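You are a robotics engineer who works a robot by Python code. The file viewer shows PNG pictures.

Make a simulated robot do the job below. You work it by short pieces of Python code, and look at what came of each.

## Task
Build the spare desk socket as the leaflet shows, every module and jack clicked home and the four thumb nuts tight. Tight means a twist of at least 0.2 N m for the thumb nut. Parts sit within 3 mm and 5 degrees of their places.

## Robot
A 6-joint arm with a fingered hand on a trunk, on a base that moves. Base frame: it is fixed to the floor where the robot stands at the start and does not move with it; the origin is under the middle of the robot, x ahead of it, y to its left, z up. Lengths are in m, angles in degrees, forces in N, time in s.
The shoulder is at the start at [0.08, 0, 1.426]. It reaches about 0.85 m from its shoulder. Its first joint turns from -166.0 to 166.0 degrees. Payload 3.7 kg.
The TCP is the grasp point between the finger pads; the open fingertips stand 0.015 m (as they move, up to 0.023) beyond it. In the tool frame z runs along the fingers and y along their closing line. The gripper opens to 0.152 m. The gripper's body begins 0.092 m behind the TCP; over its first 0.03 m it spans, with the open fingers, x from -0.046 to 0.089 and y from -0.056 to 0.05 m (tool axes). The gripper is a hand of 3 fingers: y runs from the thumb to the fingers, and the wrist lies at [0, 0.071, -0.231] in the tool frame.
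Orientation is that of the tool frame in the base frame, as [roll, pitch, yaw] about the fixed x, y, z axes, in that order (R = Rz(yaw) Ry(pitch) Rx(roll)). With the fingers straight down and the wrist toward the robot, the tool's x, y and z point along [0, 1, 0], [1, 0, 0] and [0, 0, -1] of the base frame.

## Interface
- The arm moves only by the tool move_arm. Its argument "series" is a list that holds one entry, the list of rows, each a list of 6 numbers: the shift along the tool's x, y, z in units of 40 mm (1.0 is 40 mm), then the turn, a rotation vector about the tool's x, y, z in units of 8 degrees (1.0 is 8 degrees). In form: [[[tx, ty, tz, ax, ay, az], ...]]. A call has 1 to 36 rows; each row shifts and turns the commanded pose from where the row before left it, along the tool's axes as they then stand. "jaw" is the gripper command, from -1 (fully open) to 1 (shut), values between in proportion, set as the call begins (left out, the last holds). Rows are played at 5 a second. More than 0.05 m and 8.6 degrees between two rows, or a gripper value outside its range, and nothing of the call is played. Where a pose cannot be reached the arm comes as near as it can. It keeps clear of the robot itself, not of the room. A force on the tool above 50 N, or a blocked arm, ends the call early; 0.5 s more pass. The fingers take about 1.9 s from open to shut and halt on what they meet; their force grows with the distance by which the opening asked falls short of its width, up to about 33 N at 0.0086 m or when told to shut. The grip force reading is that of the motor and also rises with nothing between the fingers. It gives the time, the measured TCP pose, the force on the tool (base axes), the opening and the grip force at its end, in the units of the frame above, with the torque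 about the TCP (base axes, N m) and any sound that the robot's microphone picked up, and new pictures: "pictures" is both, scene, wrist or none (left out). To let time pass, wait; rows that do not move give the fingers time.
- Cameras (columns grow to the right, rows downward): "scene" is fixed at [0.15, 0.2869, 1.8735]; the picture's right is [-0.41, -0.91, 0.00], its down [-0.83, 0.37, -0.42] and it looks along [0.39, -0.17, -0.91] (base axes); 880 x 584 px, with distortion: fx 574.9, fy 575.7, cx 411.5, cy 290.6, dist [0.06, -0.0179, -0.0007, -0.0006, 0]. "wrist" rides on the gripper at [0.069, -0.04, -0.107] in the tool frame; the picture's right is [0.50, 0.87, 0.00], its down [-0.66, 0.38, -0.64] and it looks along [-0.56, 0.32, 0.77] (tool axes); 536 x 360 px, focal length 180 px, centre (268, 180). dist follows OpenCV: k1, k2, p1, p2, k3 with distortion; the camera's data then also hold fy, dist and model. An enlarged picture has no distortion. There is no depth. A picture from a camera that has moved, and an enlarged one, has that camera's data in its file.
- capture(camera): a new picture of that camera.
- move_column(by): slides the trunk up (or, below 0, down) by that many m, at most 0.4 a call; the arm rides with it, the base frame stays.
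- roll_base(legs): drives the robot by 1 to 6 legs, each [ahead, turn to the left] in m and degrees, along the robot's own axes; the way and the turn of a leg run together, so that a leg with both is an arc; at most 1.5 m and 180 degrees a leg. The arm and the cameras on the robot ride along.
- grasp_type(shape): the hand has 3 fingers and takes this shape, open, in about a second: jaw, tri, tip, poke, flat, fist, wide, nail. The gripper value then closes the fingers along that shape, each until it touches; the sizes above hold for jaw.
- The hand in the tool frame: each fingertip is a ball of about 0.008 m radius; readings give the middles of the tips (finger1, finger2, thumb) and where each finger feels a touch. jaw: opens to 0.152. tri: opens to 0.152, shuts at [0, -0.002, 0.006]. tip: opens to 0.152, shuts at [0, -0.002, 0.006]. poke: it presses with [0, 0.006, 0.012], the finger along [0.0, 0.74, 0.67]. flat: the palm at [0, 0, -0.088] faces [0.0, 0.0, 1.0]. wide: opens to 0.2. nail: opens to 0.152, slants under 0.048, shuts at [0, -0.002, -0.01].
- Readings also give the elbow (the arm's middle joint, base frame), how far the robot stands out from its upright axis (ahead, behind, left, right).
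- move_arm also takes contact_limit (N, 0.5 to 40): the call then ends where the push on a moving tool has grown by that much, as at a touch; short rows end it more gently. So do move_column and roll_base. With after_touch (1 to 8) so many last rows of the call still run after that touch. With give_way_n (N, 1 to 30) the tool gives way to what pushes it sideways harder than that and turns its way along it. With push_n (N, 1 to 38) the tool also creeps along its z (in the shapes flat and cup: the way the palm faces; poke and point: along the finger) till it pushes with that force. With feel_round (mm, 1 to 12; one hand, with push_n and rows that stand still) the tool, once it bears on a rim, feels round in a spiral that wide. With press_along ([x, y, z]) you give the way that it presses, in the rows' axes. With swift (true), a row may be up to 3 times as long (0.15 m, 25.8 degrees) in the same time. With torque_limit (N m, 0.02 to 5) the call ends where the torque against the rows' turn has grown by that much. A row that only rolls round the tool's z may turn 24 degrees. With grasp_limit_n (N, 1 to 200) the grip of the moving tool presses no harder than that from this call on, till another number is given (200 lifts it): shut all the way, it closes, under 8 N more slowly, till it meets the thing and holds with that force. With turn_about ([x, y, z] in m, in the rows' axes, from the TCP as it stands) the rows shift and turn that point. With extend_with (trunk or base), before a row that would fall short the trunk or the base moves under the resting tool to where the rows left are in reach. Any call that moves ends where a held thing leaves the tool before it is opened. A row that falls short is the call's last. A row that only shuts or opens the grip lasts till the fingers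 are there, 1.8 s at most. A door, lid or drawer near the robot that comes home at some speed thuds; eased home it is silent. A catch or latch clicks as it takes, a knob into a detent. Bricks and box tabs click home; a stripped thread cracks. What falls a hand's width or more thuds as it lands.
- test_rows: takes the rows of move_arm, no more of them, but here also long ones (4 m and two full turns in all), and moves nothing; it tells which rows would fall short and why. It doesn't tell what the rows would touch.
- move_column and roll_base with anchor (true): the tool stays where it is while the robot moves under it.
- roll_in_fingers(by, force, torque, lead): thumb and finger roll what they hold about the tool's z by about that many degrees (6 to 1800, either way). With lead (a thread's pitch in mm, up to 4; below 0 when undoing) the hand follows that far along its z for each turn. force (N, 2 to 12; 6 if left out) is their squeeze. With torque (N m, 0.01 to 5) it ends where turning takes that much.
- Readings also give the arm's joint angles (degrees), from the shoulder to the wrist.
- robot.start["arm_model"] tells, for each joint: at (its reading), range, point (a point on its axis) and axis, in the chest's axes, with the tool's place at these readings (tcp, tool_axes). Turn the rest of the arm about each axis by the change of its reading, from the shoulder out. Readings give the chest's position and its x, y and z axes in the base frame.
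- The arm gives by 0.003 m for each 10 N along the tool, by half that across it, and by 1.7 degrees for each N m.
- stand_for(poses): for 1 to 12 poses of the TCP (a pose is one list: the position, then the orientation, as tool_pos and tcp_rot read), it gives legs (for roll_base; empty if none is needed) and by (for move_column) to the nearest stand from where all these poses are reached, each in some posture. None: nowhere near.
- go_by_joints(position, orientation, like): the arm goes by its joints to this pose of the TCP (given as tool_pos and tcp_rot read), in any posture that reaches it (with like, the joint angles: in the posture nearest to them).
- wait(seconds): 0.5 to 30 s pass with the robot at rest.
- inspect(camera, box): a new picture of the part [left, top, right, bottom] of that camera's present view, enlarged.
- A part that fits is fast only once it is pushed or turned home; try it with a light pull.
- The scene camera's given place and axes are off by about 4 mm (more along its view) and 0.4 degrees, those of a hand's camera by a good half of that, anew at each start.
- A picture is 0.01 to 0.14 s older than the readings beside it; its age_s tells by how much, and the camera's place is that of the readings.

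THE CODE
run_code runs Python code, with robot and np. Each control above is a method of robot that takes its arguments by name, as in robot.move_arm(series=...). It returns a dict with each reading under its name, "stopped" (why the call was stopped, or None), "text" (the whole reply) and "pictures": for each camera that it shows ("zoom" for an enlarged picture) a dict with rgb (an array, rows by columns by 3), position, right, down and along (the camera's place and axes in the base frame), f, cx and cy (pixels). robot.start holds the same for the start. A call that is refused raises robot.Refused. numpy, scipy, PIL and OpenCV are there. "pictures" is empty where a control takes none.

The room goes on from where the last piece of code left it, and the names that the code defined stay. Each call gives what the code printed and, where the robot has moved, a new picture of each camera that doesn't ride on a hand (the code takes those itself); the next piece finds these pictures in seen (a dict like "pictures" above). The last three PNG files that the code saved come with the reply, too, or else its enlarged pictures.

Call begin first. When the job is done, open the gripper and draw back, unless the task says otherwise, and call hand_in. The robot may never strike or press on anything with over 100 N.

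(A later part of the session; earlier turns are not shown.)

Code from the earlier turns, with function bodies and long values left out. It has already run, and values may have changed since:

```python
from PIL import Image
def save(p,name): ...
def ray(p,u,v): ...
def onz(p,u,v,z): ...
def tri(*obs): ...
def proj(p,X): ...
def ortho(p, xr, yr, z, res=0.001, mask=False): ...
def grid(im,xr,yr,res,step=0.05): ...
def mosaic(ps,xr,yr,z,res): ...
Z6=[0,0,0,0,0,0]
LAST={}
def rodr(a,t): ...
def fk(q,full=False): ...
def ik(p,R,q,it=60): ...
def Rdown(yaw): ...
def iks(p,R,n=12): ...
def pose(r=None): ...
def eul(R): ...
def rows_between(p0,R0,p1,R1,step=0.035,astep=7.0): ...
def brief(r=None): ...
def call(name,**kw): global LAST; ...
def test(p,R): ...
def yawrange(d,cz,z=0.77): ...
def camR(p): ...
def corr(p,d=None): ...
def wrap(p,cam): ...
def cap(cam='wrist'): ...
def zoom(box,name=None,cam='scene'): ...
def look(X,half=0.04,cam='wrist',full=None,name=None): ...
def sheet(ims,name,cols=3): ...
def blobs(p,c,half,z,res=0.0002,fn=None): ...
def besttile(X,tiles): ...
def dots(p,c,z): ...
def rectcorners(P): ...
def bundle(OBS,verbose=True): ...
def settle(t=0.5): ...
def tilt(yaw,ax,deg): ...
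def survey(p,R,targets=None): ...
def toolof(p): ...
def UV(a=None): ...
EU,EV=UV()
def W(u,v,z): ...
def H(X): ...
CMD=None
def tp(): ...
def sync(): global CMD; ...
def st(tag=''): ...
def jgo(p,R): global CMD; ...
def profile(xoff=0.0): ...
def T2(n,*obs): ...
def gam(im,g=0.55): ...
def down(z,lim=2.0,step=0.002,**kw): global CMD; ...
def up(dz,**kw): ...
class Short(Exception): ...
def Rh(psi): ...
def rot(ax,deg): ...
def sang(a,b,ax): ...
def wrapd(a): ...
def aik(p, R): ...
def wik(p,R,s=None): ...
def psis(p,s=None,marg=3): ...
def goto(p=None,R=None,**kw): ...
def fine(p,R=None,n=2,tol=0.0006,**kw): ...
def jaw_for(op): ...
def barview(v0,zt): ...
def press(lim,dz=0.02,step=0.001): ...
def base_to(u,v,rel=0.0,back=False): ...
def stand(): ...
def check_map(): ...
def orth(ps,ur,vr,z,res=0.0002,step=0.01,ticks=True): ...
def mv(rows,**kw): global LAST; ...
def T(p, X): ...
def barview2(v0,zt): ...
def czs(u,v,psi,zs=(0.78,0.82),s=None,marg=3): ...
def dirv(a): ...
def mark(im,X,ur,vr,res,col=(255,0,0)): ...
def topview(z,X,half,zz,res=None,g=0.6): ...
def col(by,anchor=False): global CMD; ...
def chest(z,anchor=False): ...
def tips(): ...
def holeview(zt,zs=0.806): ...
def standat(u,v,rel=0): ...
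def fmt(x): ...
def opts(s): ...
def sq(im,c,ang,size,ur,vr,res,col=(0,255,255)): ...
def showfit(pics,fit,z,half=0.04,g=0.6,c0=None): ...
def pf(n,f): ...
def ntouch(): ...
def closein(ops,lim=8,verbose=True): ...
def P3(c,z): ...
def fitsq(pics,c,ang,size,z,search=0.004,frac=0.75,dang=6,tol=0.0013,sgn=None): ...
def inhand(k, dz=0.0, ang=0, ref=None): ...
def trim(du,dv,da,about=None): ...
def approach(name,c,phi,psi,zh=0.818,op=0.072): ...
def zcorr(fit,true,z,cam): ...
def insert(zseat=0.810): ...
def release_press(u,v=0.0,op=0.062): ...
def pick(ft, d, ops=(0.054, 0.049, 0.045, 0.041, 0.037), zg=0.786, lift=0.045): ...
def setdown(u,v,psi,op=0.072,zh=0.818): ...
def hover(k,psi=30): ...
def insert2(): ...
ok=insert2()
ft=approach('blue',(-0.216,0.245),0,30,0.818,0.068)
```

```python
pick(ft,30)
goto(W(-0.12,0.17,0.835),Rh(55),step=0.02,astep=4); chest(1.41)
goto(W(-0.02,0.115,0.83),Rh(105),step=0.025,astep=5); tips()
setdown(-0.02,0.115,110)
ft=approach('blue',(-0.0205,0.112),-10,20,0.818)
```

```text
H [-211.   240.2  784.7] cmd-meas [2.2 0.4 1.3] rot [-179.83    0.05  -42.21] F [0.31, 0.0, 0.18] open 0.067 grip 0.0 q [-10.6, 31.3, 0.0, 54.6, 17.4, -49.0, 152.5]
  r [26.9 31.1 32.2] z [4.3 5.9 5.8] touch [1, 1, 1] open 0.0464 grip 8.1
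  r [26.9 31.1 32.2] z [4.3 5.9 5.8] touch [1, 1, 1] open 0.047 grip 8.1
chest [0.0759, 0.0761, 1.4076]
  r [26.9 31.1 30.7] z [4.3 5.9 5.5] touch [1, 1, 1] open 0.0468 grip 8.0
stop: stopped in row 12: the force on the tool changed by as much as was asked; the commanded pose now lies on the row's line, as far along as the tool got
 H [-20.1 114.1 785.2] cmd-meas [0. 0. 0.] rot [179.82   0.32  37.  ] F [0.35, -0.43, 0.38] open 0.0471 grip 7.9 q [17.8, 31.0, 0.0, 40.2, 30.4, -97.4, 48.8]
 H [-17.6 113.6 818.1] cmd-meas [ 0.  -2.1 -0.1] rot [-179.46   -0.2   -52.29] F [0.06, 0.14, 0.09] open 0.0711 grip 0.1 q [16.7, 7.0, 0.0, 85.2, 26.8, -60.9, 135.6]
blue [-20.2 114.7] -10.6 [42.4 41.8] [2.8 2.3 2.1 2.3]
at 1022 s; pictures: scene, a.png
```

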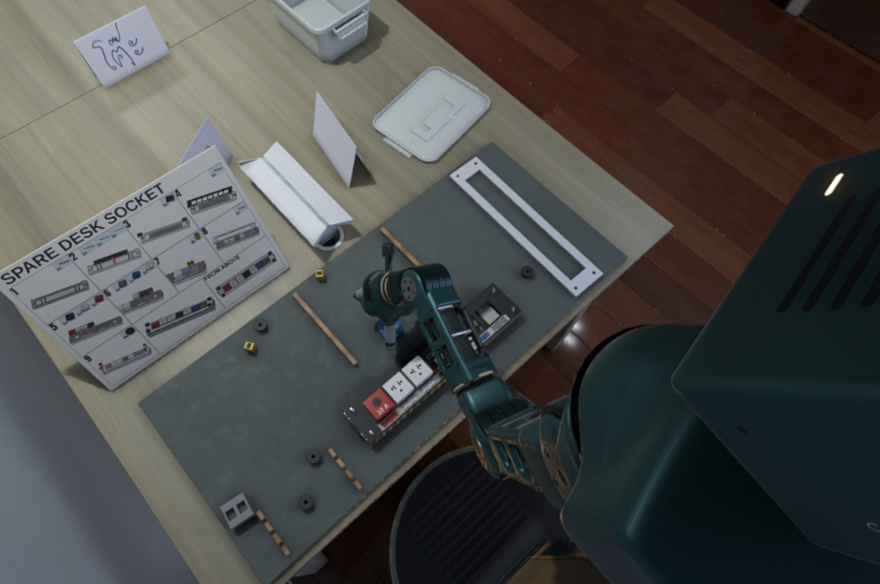

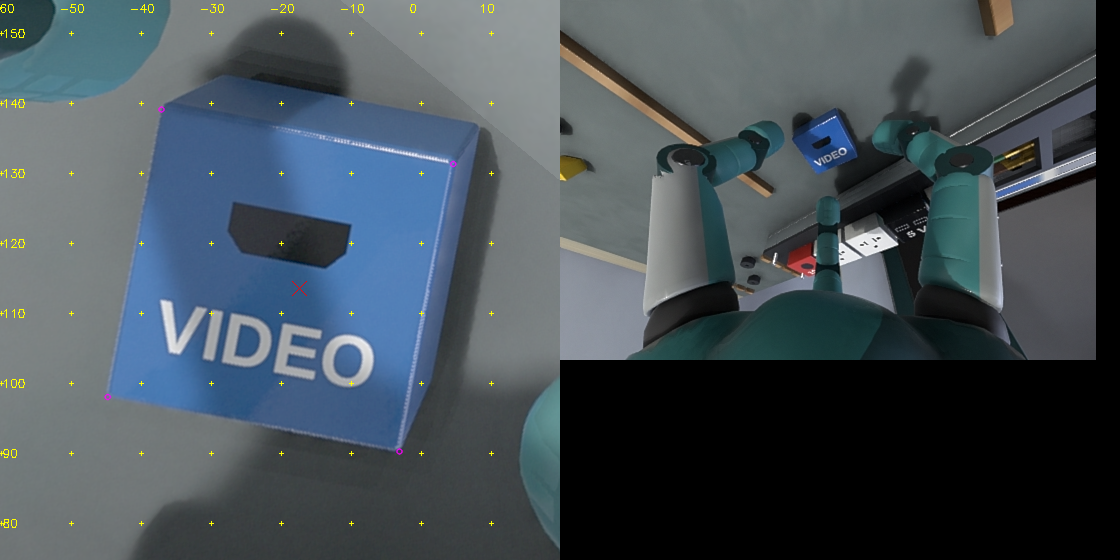

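```python
import inspect as _i
print(ft)
st()
```

```text
(array([-0.02019992,  0.11469072]), np.float64(-10.60000000000002), array([0.0424, 0.0418]), array([2.8, 2.3, 2.1, 2.3]))
 H [-17.6 113.6 818.1] cmd-meas [ 0.  -2.1 -0.1] rot [-179.46   -0.2   -52.29] F [0.06, 0.14, 0.09] open 0.0711 grip 0.1 q [16.7, 7.0, 0.0, 85.2, 26.8, -60.9, 135.6]
at 1022 s; pictures: none, as the robot has not moved
```

```python
pick(ft,30)
o=hover(6)
```

```text
H [-15.1 113.6 786.9] cmd-meas [-1.1  0.3 -0.9] rot [179.86  -0.06 -53.28] F [-0.25, 0.13, -0.24] open 0.0711 grip 0.0 q [16.5, 8.5, 0.0, 76.6, 27.9, -54.5, 133.3]
  r [26.  31.5 32.1] z [5.6 6.4 5.4] touch [1, 1, 1] open 0.0462 grip 7.9
  r [24.7 31.5 32.1] z [3.8 6.4 5.4] touch [1, 1, 1] open 0.0464 grip 8.7
  r [25.5 31.5 32.1] z [4.7 6.4 5.4] touch [1, 1, 1] open 0.0464 grip 8.3
 H [101.5  -0.1 827.6] cmd-meas [0. 0. 0.] rot [-179.79    0.15  -42.48] F [0.15, 0.1, -0.7] open 0.0471 grip 7.9 q [46.0, 3.4, 0.0, 92.0, 39.1, -85.8, 103.6]
  r [25.8 31.7 32.1] z [3.9 6.  5.4] touch [1, 1, 1] open 0.0471 grip 7.9
module [98.7  0.9] 0.2 [41.8 42.2] [2.6 2.7 3.6 1.9]
tcp [101.5  -0.1 827.6] cam [142.1  68.3 933.9]
corrected [97.6 -0.7] 825.1
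at 1039 s; pictures: scene, a.png
```

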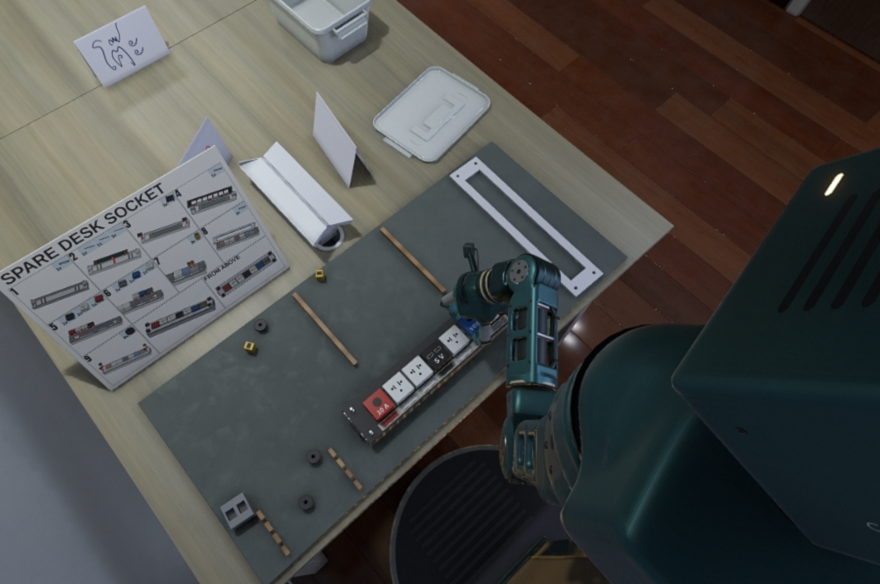

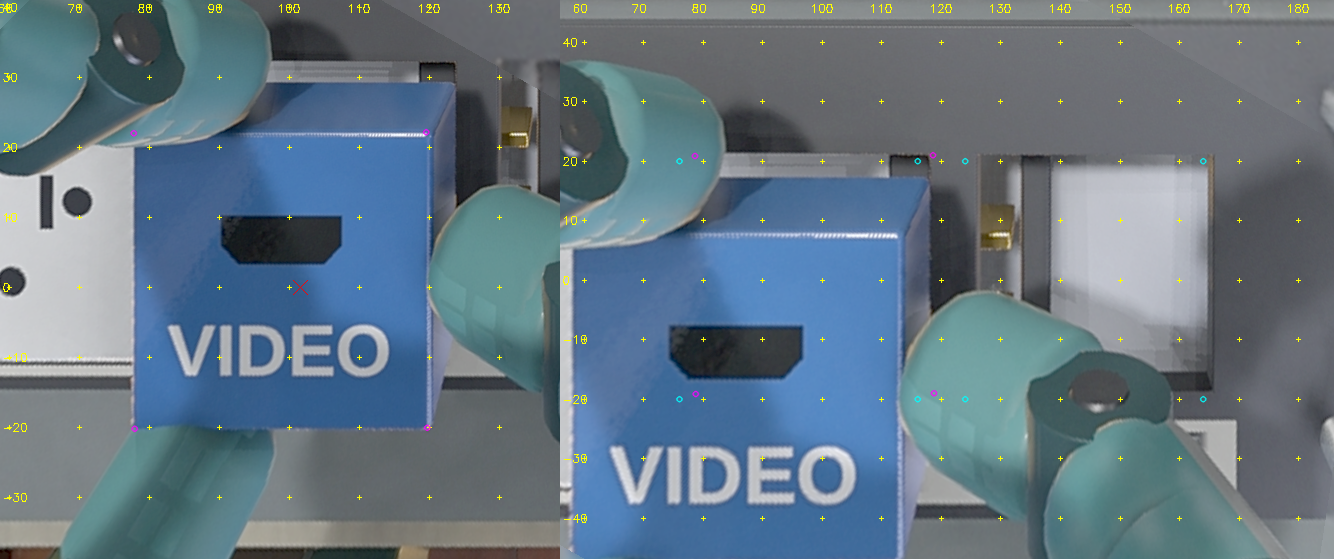

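```python
trim(0.3,1.6,-0.2)
ok=insert2(); print(ok)
```

```text
>> heard: snap
stop: stopped in row 22: the force on the tool changed by as much as was asked; the commanded pose now lies on the row's line, as far along as the tool got
 H [ 99.7   0.6 815. ] cmd-meas [0. 0. 0.] rot [179.91   0.24 -42.69] F [-2.45, 0.93, 1.13] open 0.0469 grip 7.8 q [45.6, 3.6, 0.0, 88.7, 39.0, -83.1, 102.2]
  r [25.8 31.7 32.1] z [3.9 6.  5.4] touch [1, 1, 1] open 0.0469 grip 7.8
True
at 1045 s; pictures: scene
```

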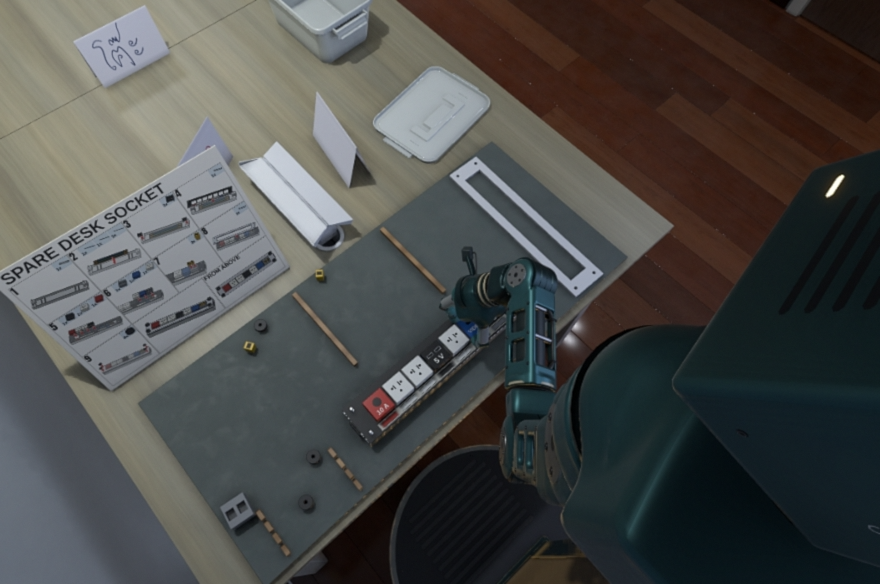

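```python
release_press(0.097)
a=zoom([195,235,285,305],'a.png','scene'); b=zoom([150,245,225,300],'b.png','scene'); c=zoom([110,270,185,325],'c.png','scene')
```

```text
r [37.9 39.1 38.3] z [6.1 6.4 5.2] touch [0, 0, 0] open 0.0617 grip 0.1
stop: stopped in row 18: the force on the tool changed by as much as was asked; the commanded pose now lies on the row's line, as far along as the tool got
press 12 [ 98.6   1.5 829.3] [0.49, 0.01, 2.93] [[0.0086, 0.005, 0.0161], [-0.0096, 0.0052, 0.0163], [-0.0002, -0.0129, 0.016]] None
at 1057 s; pictures: scene, a.png, b.png, c.png
```

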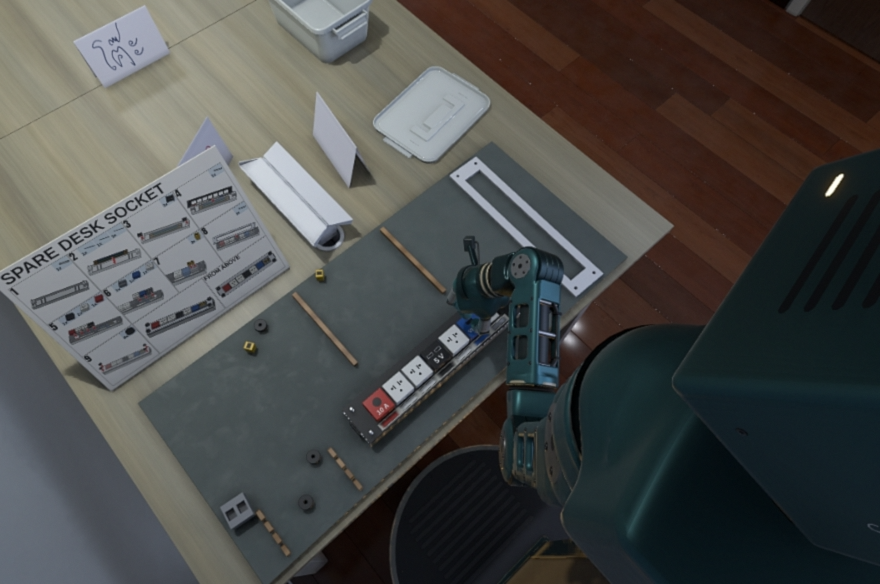

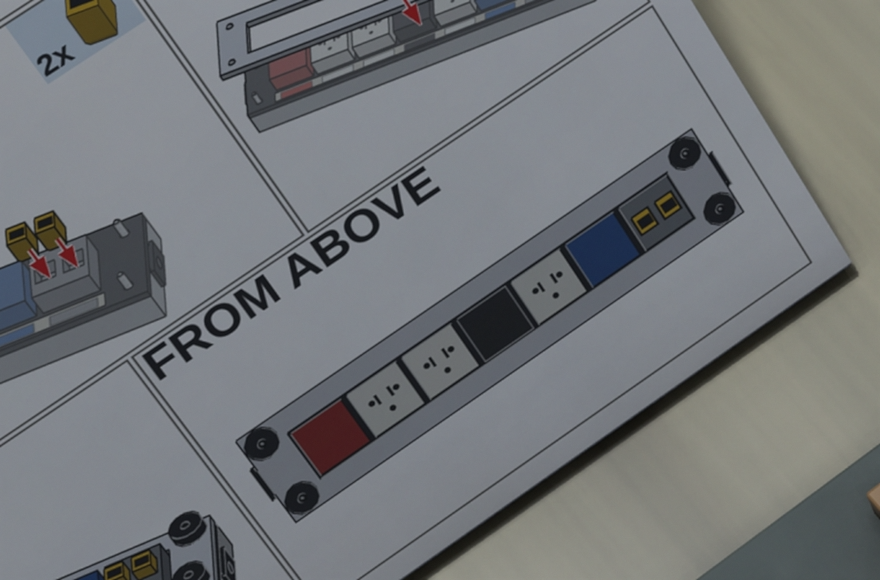

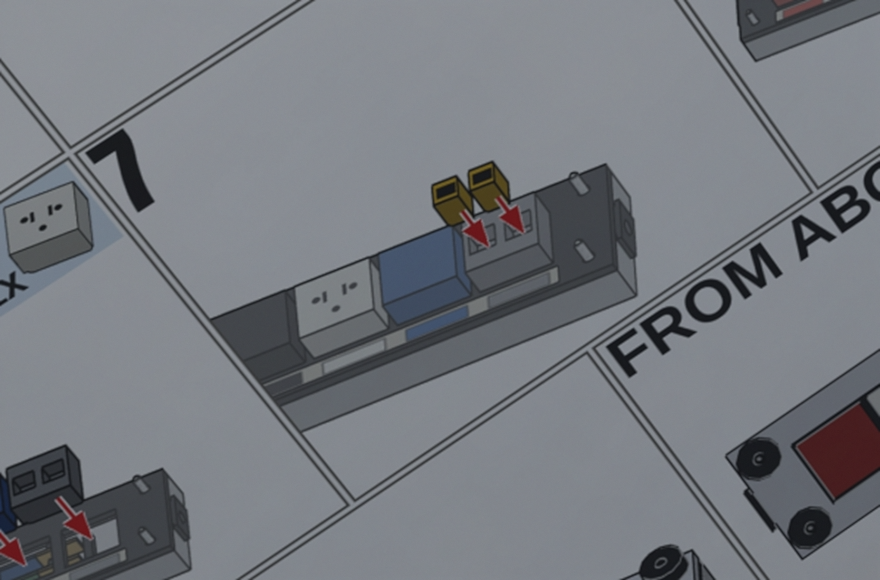

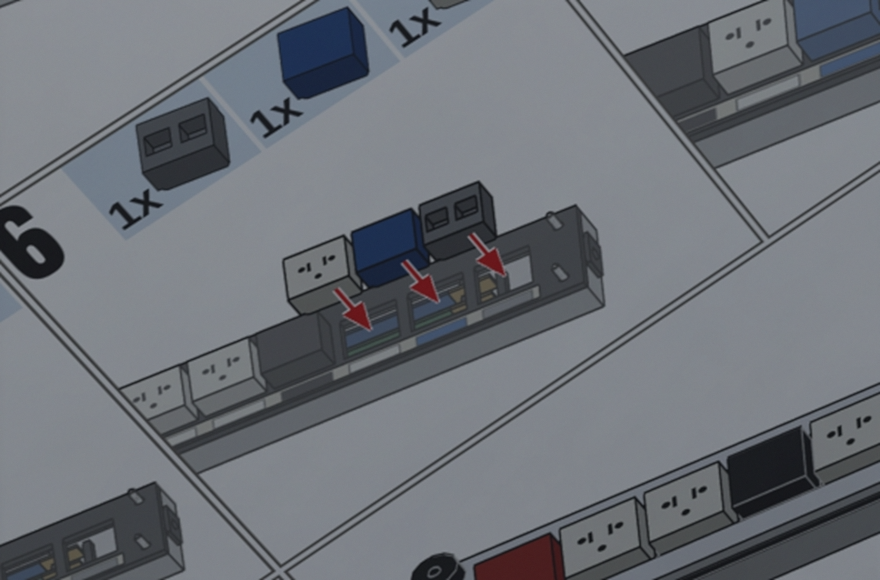

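```python
import cv2
a=zoom([250,247,274,266],'a.png','scene')
print(a['rgb'].shape)
b=look(W(-0.448,0.031,0.786),0.045,cam='scene')
im=gam(orth([b],(-0.49,-0.41),(-0.01,0.07),0.786,0.00014),0.7)
save(im,'b.png') if False else Image.fromarray(im).save('b.png')
Image.fromarray(gam(a['rgb'],0.6)).save('a.png')
```

```text
(580, 880, 3)
at 1057 s; pictures: b.png, a.png
```

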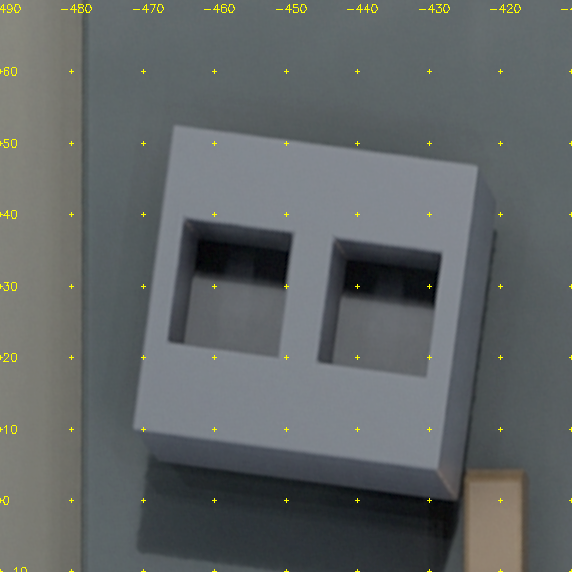

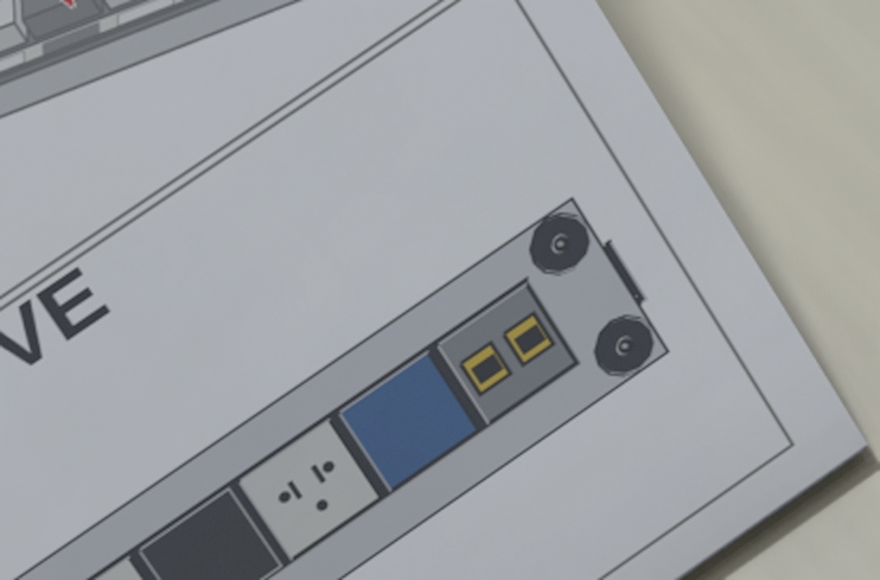

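```python
src=np.float32([[438,345],[527,283],[576,363],[487,424]]);dst=np.float32([[60,60],[490,60],[490,490],[60,490]])
M=cv2.getPerspectiveTransform(src,dst)
w=cv2.warpPerspective(gam(a['rgb'],0.6),M,(550,550),flags=cv2.INTER_CUBIC)
ims=[w]
for c in [(-0.258,0.268),(-0.053,0.303)]:
    b=look(W(c[0],c[1],0.78),0.025,cam='scene')
    ims.append(gam(orth([b],(c[0]-0.0275,c[0]+0.0275),(c[1]-0.0275,c[1]+0.0275),0.782,0.0001),0.7)[:550,:550])
print([i.shape for i in ims])
Image.fromarray(np.hstack([cv2.resize(i,(500,500)) for i in ims])).save('a.png')
```

```text
[(550, 550, 3), (550, 550, 3), (550, 550, 3)]
at 1057 s; pictures: a.png
```

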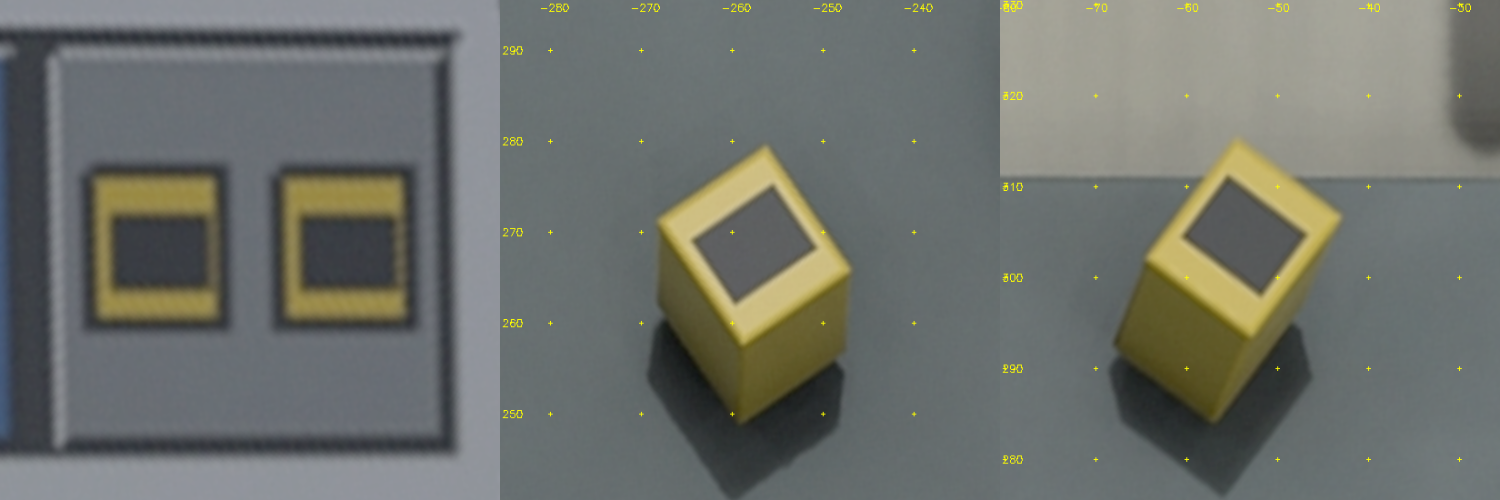

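```python
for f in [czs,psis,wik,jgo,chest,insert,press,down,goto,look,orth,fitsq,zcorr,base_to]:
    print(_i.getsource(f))
for (u,v,psi) in [(-0.443,0.028,142.4),(-0.443,0.028,22.4),(0.147,0,150),(0.147,0,30),(-0.02,0.115,150),(-0.02,0.115,100),(-0.2,0.115,140),(-0.2,0.115,90)]:
    print(u,v,psi,[czs(u,v,psi,[0.786,0.85],s) for s in (1,-1)])
```

```text
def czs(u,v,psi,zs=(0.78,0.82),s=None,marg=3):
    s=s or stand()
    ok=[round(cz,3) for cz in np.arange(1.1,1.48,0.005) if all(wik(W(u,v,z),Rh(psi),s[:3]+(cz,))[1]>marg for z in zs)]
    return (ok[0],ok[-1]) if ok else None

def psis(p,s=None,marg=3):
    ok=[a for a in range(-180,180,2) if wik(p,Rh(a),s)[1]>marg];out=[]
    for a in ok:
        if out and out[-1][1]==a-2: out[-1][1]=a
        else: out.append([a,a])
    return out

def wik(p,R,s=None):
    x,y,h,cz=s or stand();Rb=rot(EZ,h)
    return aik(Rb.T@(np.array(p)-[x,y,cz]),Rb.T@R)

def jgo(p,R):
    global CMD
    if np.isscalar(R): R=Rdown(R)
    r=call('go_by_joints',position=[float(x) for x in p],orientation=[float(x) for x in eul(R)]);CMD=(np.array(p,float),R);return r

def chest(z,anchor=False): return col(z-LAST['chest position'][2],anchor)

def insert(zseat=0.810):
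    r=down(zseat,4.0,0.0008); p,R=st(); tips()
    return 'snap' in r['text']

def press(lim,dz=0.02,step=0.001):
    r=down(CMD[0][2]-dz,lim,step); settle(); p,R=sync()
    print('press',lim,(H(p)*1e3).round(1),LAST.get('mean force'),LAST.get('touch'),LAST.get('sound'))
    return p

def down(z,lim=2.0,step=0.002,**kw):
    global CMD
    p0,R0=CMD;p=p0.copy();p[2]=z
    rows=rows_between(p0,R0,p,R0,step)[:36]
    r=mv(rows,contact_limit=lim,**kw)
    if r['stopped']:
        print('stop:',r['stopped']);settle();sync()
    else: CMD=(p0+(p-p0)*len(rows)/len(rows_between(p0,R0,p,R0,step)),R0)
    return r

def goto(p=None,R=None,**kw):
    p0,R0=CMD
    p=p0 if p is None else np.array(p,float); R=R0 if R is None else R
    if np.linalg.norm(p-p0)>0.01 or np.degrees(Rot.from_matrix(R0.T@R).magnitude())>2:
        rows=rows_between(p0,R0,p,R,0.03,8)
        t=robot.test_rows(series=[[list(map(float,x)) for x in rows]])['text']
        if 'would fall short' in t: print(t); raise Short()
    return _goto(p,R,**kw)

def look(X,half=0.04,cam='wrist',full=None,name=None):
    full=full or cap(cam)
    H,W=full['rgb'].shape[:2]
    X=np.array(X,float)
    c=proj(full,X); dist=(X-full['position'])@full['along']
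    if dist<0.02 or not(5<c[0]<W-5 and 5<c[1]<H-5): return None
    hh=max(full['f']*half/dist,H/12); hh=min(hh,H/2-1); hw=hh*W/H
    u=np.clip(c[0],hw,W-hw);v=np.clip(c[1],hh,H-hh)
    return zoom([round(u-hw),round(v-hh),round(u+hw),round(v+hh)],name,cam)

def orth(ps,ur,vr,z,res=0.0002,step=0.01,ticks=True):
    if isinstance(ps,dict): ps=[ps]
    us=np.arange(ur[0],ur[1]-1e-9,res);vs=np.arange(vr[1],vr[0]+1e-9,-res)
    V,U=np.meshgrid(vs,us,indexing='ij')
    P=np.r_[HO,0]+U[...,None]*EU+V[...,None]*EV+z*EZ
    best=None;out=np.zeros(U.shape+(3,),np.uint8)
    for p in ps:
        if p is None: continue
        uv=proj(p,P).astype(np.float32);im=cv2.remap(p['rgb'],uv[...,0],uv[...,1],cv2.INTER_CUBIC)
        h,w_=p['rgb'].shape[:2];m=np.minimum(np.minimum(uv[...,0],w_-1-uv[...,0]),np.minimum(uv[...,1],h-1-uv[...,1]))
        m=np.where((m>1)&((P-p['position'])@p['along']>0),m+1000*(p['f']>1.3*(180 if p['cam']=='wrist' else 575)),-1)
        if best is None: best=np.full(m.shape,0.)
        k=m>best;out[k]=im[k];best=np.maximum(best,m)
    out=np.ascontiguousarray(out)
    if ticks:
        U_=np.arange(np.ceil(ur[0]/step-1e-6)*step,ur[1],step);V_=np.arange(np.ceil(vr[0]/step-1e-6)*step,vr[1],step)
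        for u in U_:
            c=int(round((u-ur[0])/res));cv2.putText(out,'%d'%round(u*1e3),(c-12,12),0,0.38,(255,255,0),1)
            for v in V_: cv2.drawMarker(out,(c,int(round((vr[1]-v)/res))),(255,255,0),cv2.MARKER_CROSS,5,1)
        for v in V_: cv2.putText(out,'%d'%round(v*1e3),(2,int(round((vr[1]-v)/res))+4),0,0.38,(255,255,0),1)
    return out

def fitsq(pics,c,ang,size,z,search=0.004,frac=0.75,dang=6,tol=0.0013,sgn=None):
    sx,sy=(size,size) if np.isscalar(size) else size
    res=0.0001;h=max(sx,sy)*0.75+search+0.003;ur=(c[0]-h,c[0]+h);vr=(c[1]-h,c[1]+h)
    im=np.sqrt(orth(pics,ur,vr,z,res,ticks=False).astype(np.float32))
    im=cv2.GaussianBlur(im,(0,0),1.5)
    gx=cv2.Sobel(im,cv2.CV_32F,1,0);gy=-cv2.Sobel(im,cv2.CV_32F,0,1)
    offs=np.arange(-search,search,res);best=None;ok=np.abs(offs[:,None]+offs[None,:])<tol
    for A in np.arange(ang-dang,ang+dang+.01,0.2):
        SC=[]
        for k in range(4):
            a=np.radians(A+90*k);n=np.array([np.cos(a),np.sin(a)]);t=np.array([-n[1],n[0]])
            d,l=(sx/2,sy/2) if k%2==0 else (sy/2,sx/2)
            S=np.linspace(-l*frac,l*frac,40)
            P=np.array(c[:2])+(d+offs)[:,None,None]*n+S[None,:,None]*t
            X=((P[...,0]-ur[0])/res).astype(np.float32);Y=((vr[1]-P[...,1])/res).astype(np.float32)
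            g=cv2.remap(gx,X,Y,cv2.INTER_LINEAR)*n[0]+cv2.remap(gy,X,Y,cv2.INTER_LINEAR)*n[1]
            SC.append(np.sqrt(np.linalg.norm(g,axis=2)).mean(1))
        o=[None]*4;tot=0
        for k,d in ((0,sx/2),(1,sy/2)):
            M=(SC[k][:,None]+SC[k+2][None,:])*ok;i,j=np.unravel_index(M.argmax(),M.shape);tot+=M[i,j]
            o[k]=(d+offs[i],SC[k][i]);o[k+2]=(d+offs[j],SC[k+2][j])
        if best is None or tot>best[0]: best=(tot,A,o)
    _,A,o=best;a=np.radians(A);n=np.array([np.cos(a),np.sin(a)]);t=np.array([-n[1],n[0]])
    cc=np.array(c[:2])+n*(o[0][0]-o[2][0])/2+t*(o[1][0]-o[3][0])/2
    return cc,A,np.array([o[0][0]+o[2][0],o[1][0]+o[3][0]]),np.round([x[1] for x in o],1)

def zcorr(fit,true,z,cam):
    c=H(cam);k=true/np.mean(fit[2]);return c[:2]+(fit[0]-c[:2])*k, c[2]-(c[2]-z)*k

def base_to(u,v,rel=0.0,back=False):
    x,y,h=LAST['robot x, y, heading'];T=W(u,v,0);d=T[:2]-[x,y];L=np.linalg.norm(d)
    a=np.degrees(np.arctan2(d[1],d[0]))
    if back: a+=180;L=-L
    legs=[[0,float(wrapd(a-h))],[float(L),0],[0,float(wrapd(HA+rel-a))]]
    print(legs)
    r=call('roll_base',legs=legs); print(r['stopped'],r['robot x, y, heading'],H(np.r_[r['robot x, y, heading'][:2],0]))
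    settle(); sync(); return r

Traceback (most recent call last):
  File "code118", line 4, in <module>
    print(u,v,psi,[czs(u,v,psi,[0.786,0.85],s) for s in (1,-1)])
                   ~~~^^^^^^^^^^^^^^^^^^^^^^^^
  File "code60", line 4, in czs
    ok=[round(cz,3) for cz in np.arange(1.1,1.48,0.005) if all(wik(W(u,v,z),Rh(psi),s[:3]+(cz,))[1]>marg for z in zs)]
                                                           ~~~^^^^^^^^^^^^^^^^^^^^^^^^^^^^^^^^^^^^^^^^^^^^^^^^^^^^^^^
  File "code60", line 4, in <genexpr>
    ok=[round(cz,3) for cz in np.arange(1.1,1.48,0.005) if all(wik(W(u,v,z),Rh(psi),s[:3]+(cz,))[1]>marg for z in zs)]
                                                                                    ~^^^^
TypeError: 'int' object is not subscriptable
at 1057 s; pictures: none, as the robot has not moved
```

```python
print(stand())
for (u,v,psi) in [(-0.443,0.028,142.4),(-0.443,0.028,22.4),(0.147,0,150),(0.147,0,30),(-0.02,0.115,150),(-0.02,0.115,100),(-0.2,0.115,140),(-0.2,0.115,90)]:
    print(u,v,psi,czs(u,v,psi,[0.786,0.85]), np.round(wik(W(u,v,0.8),Rh(psi),stand()[:3]+(1.38,))[0],0))
for (u,v) in [(-0.443,0.028),(-0.3,0.1),(-0.2,0.115),(-0.02,0.115),(0.147,0),(-0.257,0.268),(-0.054,0.304)]:
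    print(u,v,psis(W(u,v,0.8),stand()[:3]+(1.38,)))
```

```text
(0.0742, 0.0748, np.float64(16.697048972372915), 1.4089)
-0.443 0.028 142.4 (np.float64(1.3), np.float64(1.39)) [-41.  36.   0.  41.  39. -88.  72.]
-0.443 0.028 22.4 (np.float64(1.12), np.float64(1.47)) [ -53.   18.    0.   71.  -23.  -56. -142.]
0.147 0 150 None [  38.   27.    0.   58.   -7. -124.  -11.]
0.147 0 30 (np.float64(1.28), np.float64(1.475)) [ 51.  10.   0.  84.  40. -87.  99.]
-0.02 0.115 150 None [  13.   35.    0.   44.   12. -116.   18.]
-0.02 0.115 100 (np.float64(1.395), np.float64(1.44)) [  19.   25.    0.   61.   35. -105.   64.]
-0.2 0.115 140 None [  -8.   30.    0.   52.   30. -109.   50.]
-0.2 0.115 90 (np.float64(1.27), np.float64(1.47)) [ -6.  18.   0.  73.  40. -87.  94.]
-0.443 0.028 [[-62, 40], [56, 160]]
-0.3 0.1 [[-122, 20], [36, 178]]
-0.2 0.115 [[-122, 6], [24, 152]]
-0.02 0.115 [[-142, -20], [-2, 120]]
0.147 0 [[-158, -50], [-32, 78]]
-0.257 0.268 []
-0.054 0.304 []
at 1057 s; pictures: none, as the robot has not moved
```

```python
goto(np.r_[CMD[0][:2],0.89],step=0.015)
chest(1.375,True); settle(); sync()
goto(W(-0.02,0.1,0.88),Rh(50),step=0.025,astep=6)
goto(W(-0.25,0.08,0.88),Rh(100),step=0.025,astep=6,jaw=jaw_for(0.072))
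goto(W(-0.443,0.028,0.87),Rh(142.4),step=0.025,astep=6); st()
ft=approach('data',(-0.4472,0.0283),-7.6,142.4)
```

```text
chest [0.0741, 0.0758, 1.3753]
 H [-440.8   29.3  870. ] cmd-meas [-2.2 -1.3  0. ] rot [179.85   0.07  69.62] F [0.6, -0.1, 0.1] open 0.0717 grip 0.0 q [-40.3, 31.9, 0.0, 64.9, 40.0, -103.3, 84.7]
 H [-442.7   29.9  816.1] cmd-meas [-1.6 -2.   1.9] rot [179.91   0.02  69.49] F [-0.2, 0.19, -0.18] open 0.0717 grip 0.0 q [-40.6, 33.8, 0.0, 49.9, 38.9, -92.9, 76.6]
data [-443.4   28.1] -7.4 [43. 43.] [2.5 2.4 2.6 3. ]
at 1068 s; pictures: scene, a.png
```

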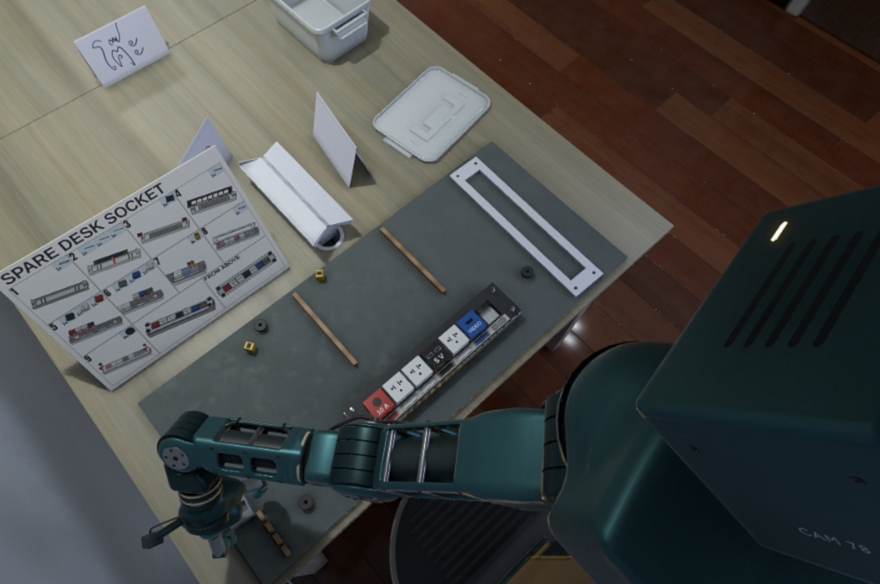

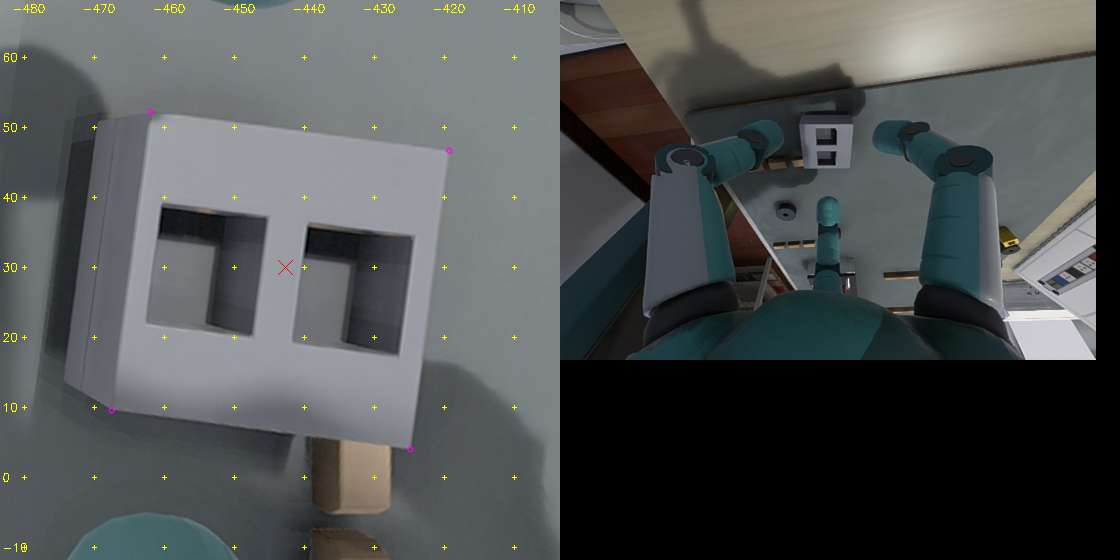

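```python
pick(ft,150,lift=0.06)
goto(W(-0.25,0.08,0.86),Rh(100),step=0.02,astep=5); tips()
goto(W(-0.02,0.115,0.84),Rh(30),step=0.02,astep=5); tips()
setdown(-0.02,0.115,20)
goto(None,Rh(80),astep=6)
c=H(CMD[0])[:2]-dirv(-130)@np.array([EU,EV]).T*0.004
print(c)
ft=approach('data',c,50,80)
```

```text
H [-437.8   28.8  787.7] cmd-meas [-1.6 -1.2 -1.7] rot [179.83  -0.03  69.95] F [0.09, 0.29, -0.15] open 0.0717 grip 0.0 q [-40.3, 35.9, 0.0, 39.4, 38.8, -86.8, 70.7]
  r [30.8 24.8 32. ] z [5.6 4.9 6.2] touch [1, 1, 1] open 0.0452 grip 7.5
  r [29.4 24.8 32. ] z [5.4 4.9 6.2] touch [1, 1, 1] open 0.0444 grip 8.0
  r [29.4 25.5 32. ] z [5.4 5.5 6.2] touch [1, 1, 1] open 0.0459 grip 8.6
  r [30.7 25.5 32. ] z [6.  5.5 6.2] touch [1, 1, 1] open 0.0459 grip 8.2
stop: stopped in row 9: the force on the tool changed by as much as was asked; the commanded pose now lies on the row's line, as far along as the tool got
 H [-21.  116.2 788.1] cmd-meas [0. 0. 0.] rot [179.5    0.06 -52.43] F [-0.09, 0.1, 0.43] open 0.0462 grip 8.6 q [15.6, 8.1, 0.0, 84.4, 25.6, -61.5, 137.5]
[-0.01844127  0.11922984]
 H [-16.1 122.5 816.7] cmd-meas [-0.4 -1.   1.3] rot [179.94  -0.1    7.67] F [0.33, 0.43, -0.23] open 0.0711 grip 0.1 q [20.0, 20.7, 0.0, 72.8, 39.8, -99.6, 83.7]
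data [-19.6 120.7] 49.4 [42.8 42.7] [2.7 1.7 2.9 3.3]
at 1098 s; pictures: scene, a.png
```

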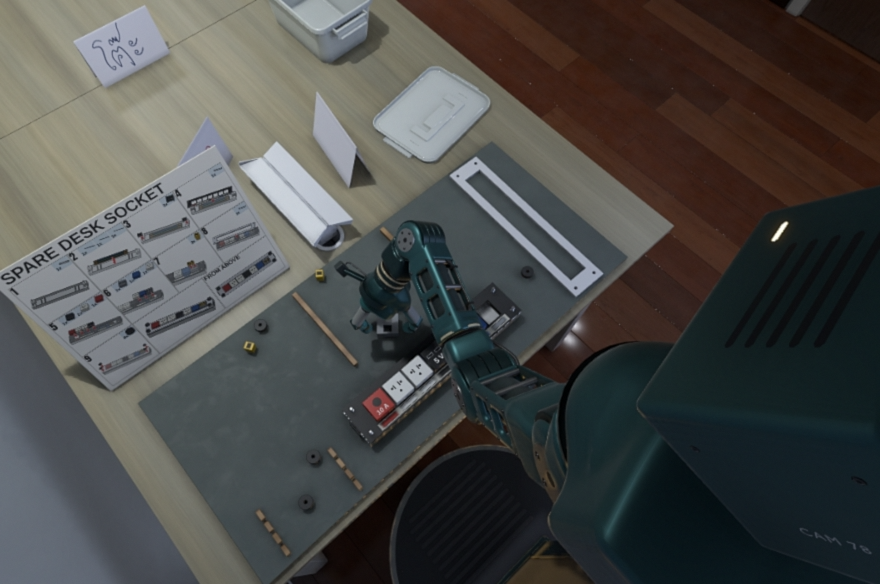

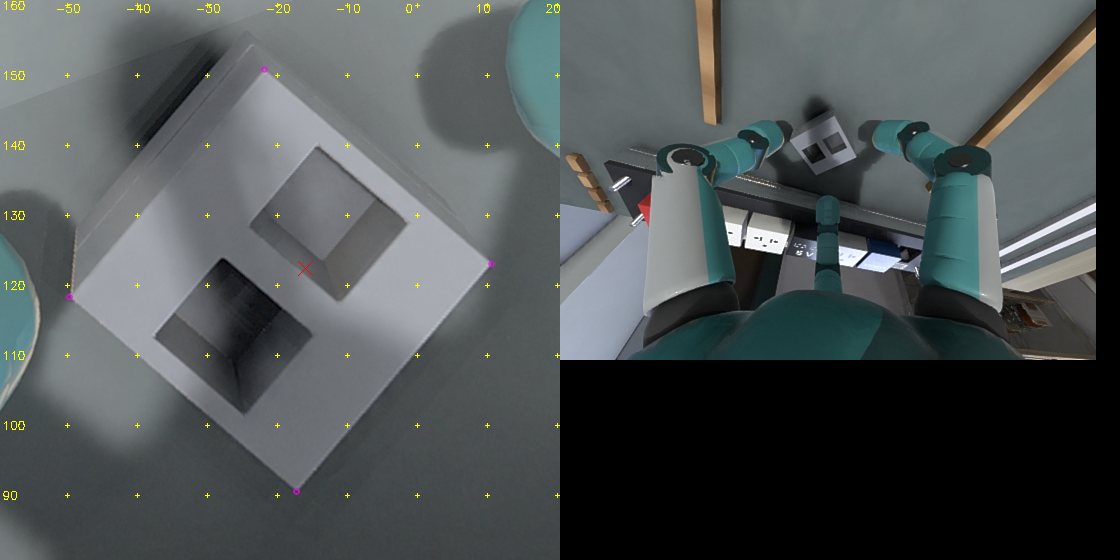

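```python
pick(ft,30)
chest(1.41,True); settle(); sync()
o=hover(7)
```

```text
H [-18.9 121.7 786.1] cmd-meas [ 1.9  2.1 -0.1] rot [179.97  -0.17   6.85] F [-0.12, -0.29, 0.0] open 0.0711 grip 0.1 q [19.8, 21.5, 0.0, 64.6, 39.4, -93.2, 79.7]
  r [25.5 31.8 31.7] z [5.3 6.4 6. ] touch [1, 1, 1] open 0.0461 grip 8.9
  r [25.5 31.8 31.7] z [5.3 6.4 6. ] touch [1, 1, 1] open 0.0461 grip 8.3
chest [0.075, 0.0753, 1.4073]
  r [26.7 31.8 31.7] z [5.8 6.4 6. ] touch [1, 1, 1] open 0.0462 grip 8.5
 H [147.4   0.3 827.7] cmd-meas [0. 0. 0.] rot [179.86   0.18 -42.69] F [-0.05, 0.16, -0.36] open 0.0462 grip 7.9 q [50.9, 9.3, 0.0, 84.3, 39.5, -87.4, 98.8]
  r [26.7 31.8 31.7] z [5.8 6.4 6. ] touch [1, 1, 1] open 0.0462 grip 7.9
module [145.2   1.2] -0.2 [43.5 42.9] [2.1 2.4 2.8 1.8]
tcp [147.4   0.3 827.7] cam [188.   69.  933.7]
corrected [145.4   1.5] 828.2
at 1118 s; pictures: scene, a.png
```

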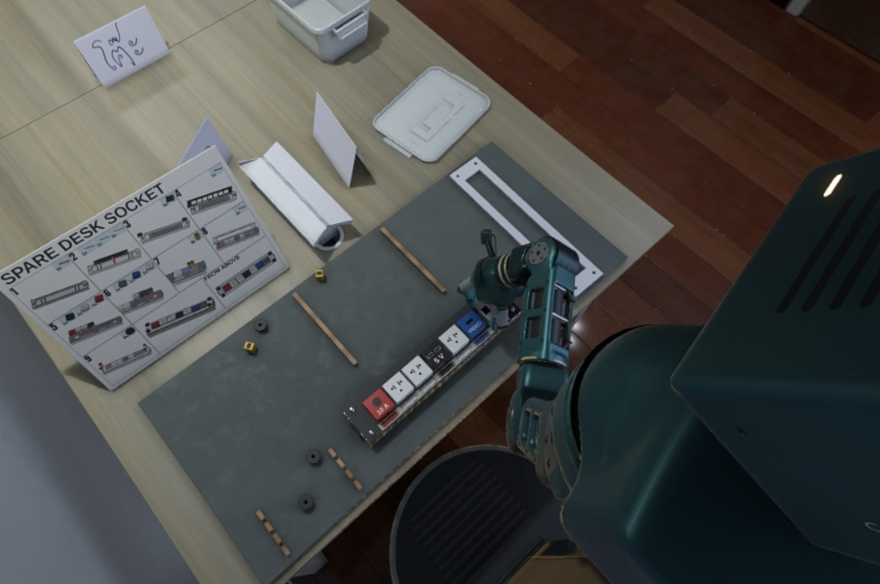

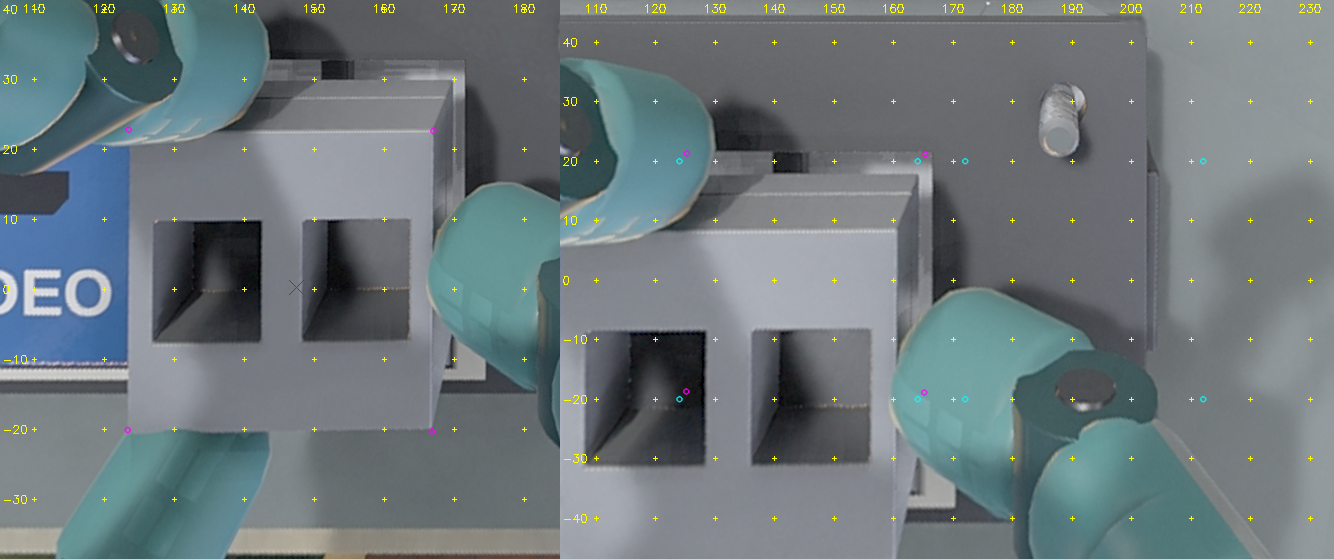

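```python
trim(1.1,0.3,0.1)
ok=insert2(); print(ok)
```

```text
>> heard: snap
stop: stopped in row 19: the force on the tool changed by as much as was asked; the commanded pose now lies on the row's line, as far along as the tool got
 H [147.2  -1.2 814.2] cmd-meas [0. 0. 0.] rot [179.93   0.03 -42.55] F [-0.17, -0.2, 1.16] open 0.0464 grip 8.0 q [50.9, 9.6, 0.0, 81.1, 39.6, -85.3, 97.0]
  r [25.8 31.8 31.7] z [5.2 6.4 6. ] touch [1, 1, 1] open 0.0464 grip 8.0
True
at 1124 s; pictures: scene
```

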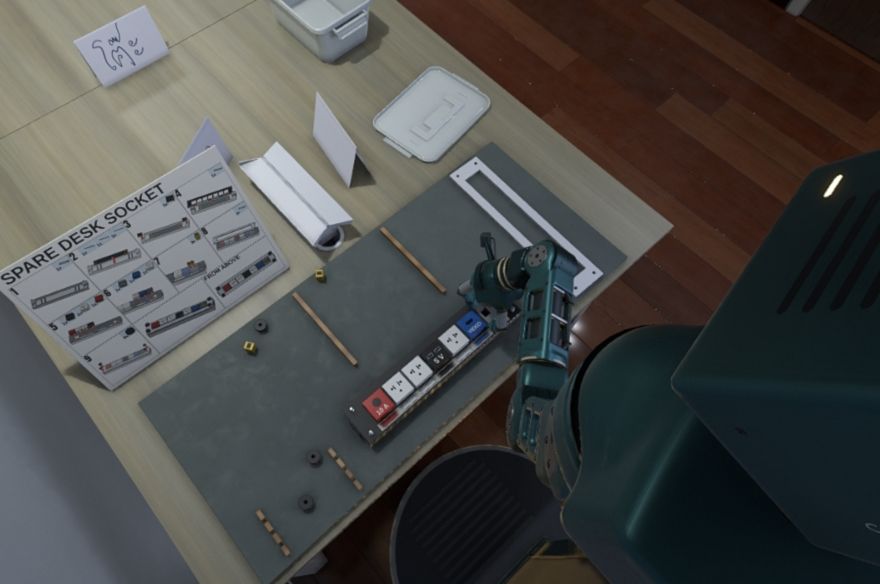

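```python
mv([Z6]*2,jaw=1,grasp_limit_n=2); mv([Z6]*3,jaw=jaw_for(0.062)); tips()
up(0.03,step=0.008); settle(); st()
f=cap(); z=look(W(0.145,0,0.8135),0.035,full=f)
fd=fitsq([z,f],(0.145,0.0),0,0.043,0.8135,0.005); pf('data',fd)
fb=fitsq([z,f],(0.097,0.0),0,0.043,0.8135,0.005); pf('blue',fb)
sheet([showfit([z,f],fd,0.8135),f],'a.png',2)
for (u,v) in [(-0.257,0.268),(-0.054,0.304)]:
    for cz in (1.2,1.25,1.3,1.35):
        print(u,v,cz,psis(W(u,v,0.785),stand()[:3]+(cz,)))
for (u,v) in [(0.135,0),(0.156,0)]:
    for cz in (1.25,1.3,1.35,1.4,1.45):
        print(u,v,cz,psis(W(u,v,0.83),stand()[:3]+(cz,)))
```

```text
r [40.  39.6 38.5] z [6.1 6.2 6.4] touch [0, 0, 0] open 0.0612 grip 0.0
 H [148.4  -2.  844. ] cmd-meas [-1.2  0.8  0.1] rot [179.84   0.11 -42.59] F [0.13, -0.27, 0.1] open 0.0613 grip 0.0 q [51.0, 9.2, 0.0, 88.0, 39.4, -90.3, 101.0]
data [145.2  -3.2] -0.2 [43.7 44.2] [2.8 0.4 3.7 3.8]
blue [101.9  -4.3] -0.2 [42.9 42. ] [3.7 0.9 0.7 3.1]
-0.257 0.268 1.2 [[-74, 6], [28, 106]]
-0.257 0.268 1.25 [[-60, 6], [26, 92]]
-0.257 0.268 1.3 [[-40, 8], [24, 72]]
-0.257 0.268 1.35 [[-4, 10], [22, 36]]
-0.054 0.304 1.2 [[-84, -14], [6, 74]]
-0.054 0.304 1.25 [[-68, -14], [6, 60]]
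-0.054 0.304 1.3 [[-46, -12], [4, 38]]
-0.054 0.304 1.35 []
0.135 0 1.25 [[-106, -52], [-26, 28]]
0.135 0 1.3 [[-120, -50], [-28, 42]]
0.135 0 1.35 [[-134, -50], [-30, 56]]
0.135 0 1.4 [[-150, -48], [-30, 72]]
0.135 0 1.45 [[-180, -46], [-32, 110], [172, 178]]
0.156 0 1.25 [[-110, -54], [-30, 28]]
0.156 0 1.3 [[-124, -54], [-30, 42]]
0.156 0 1.35 [[-138, -52], [-32, 54]]
0.156 0 1.4 [[-156, -50], [-34, 72]]
0.156 0 1.45 [[-180, -50], [-34, 178]]
at 1128 s; pictures: scene, a.png
```

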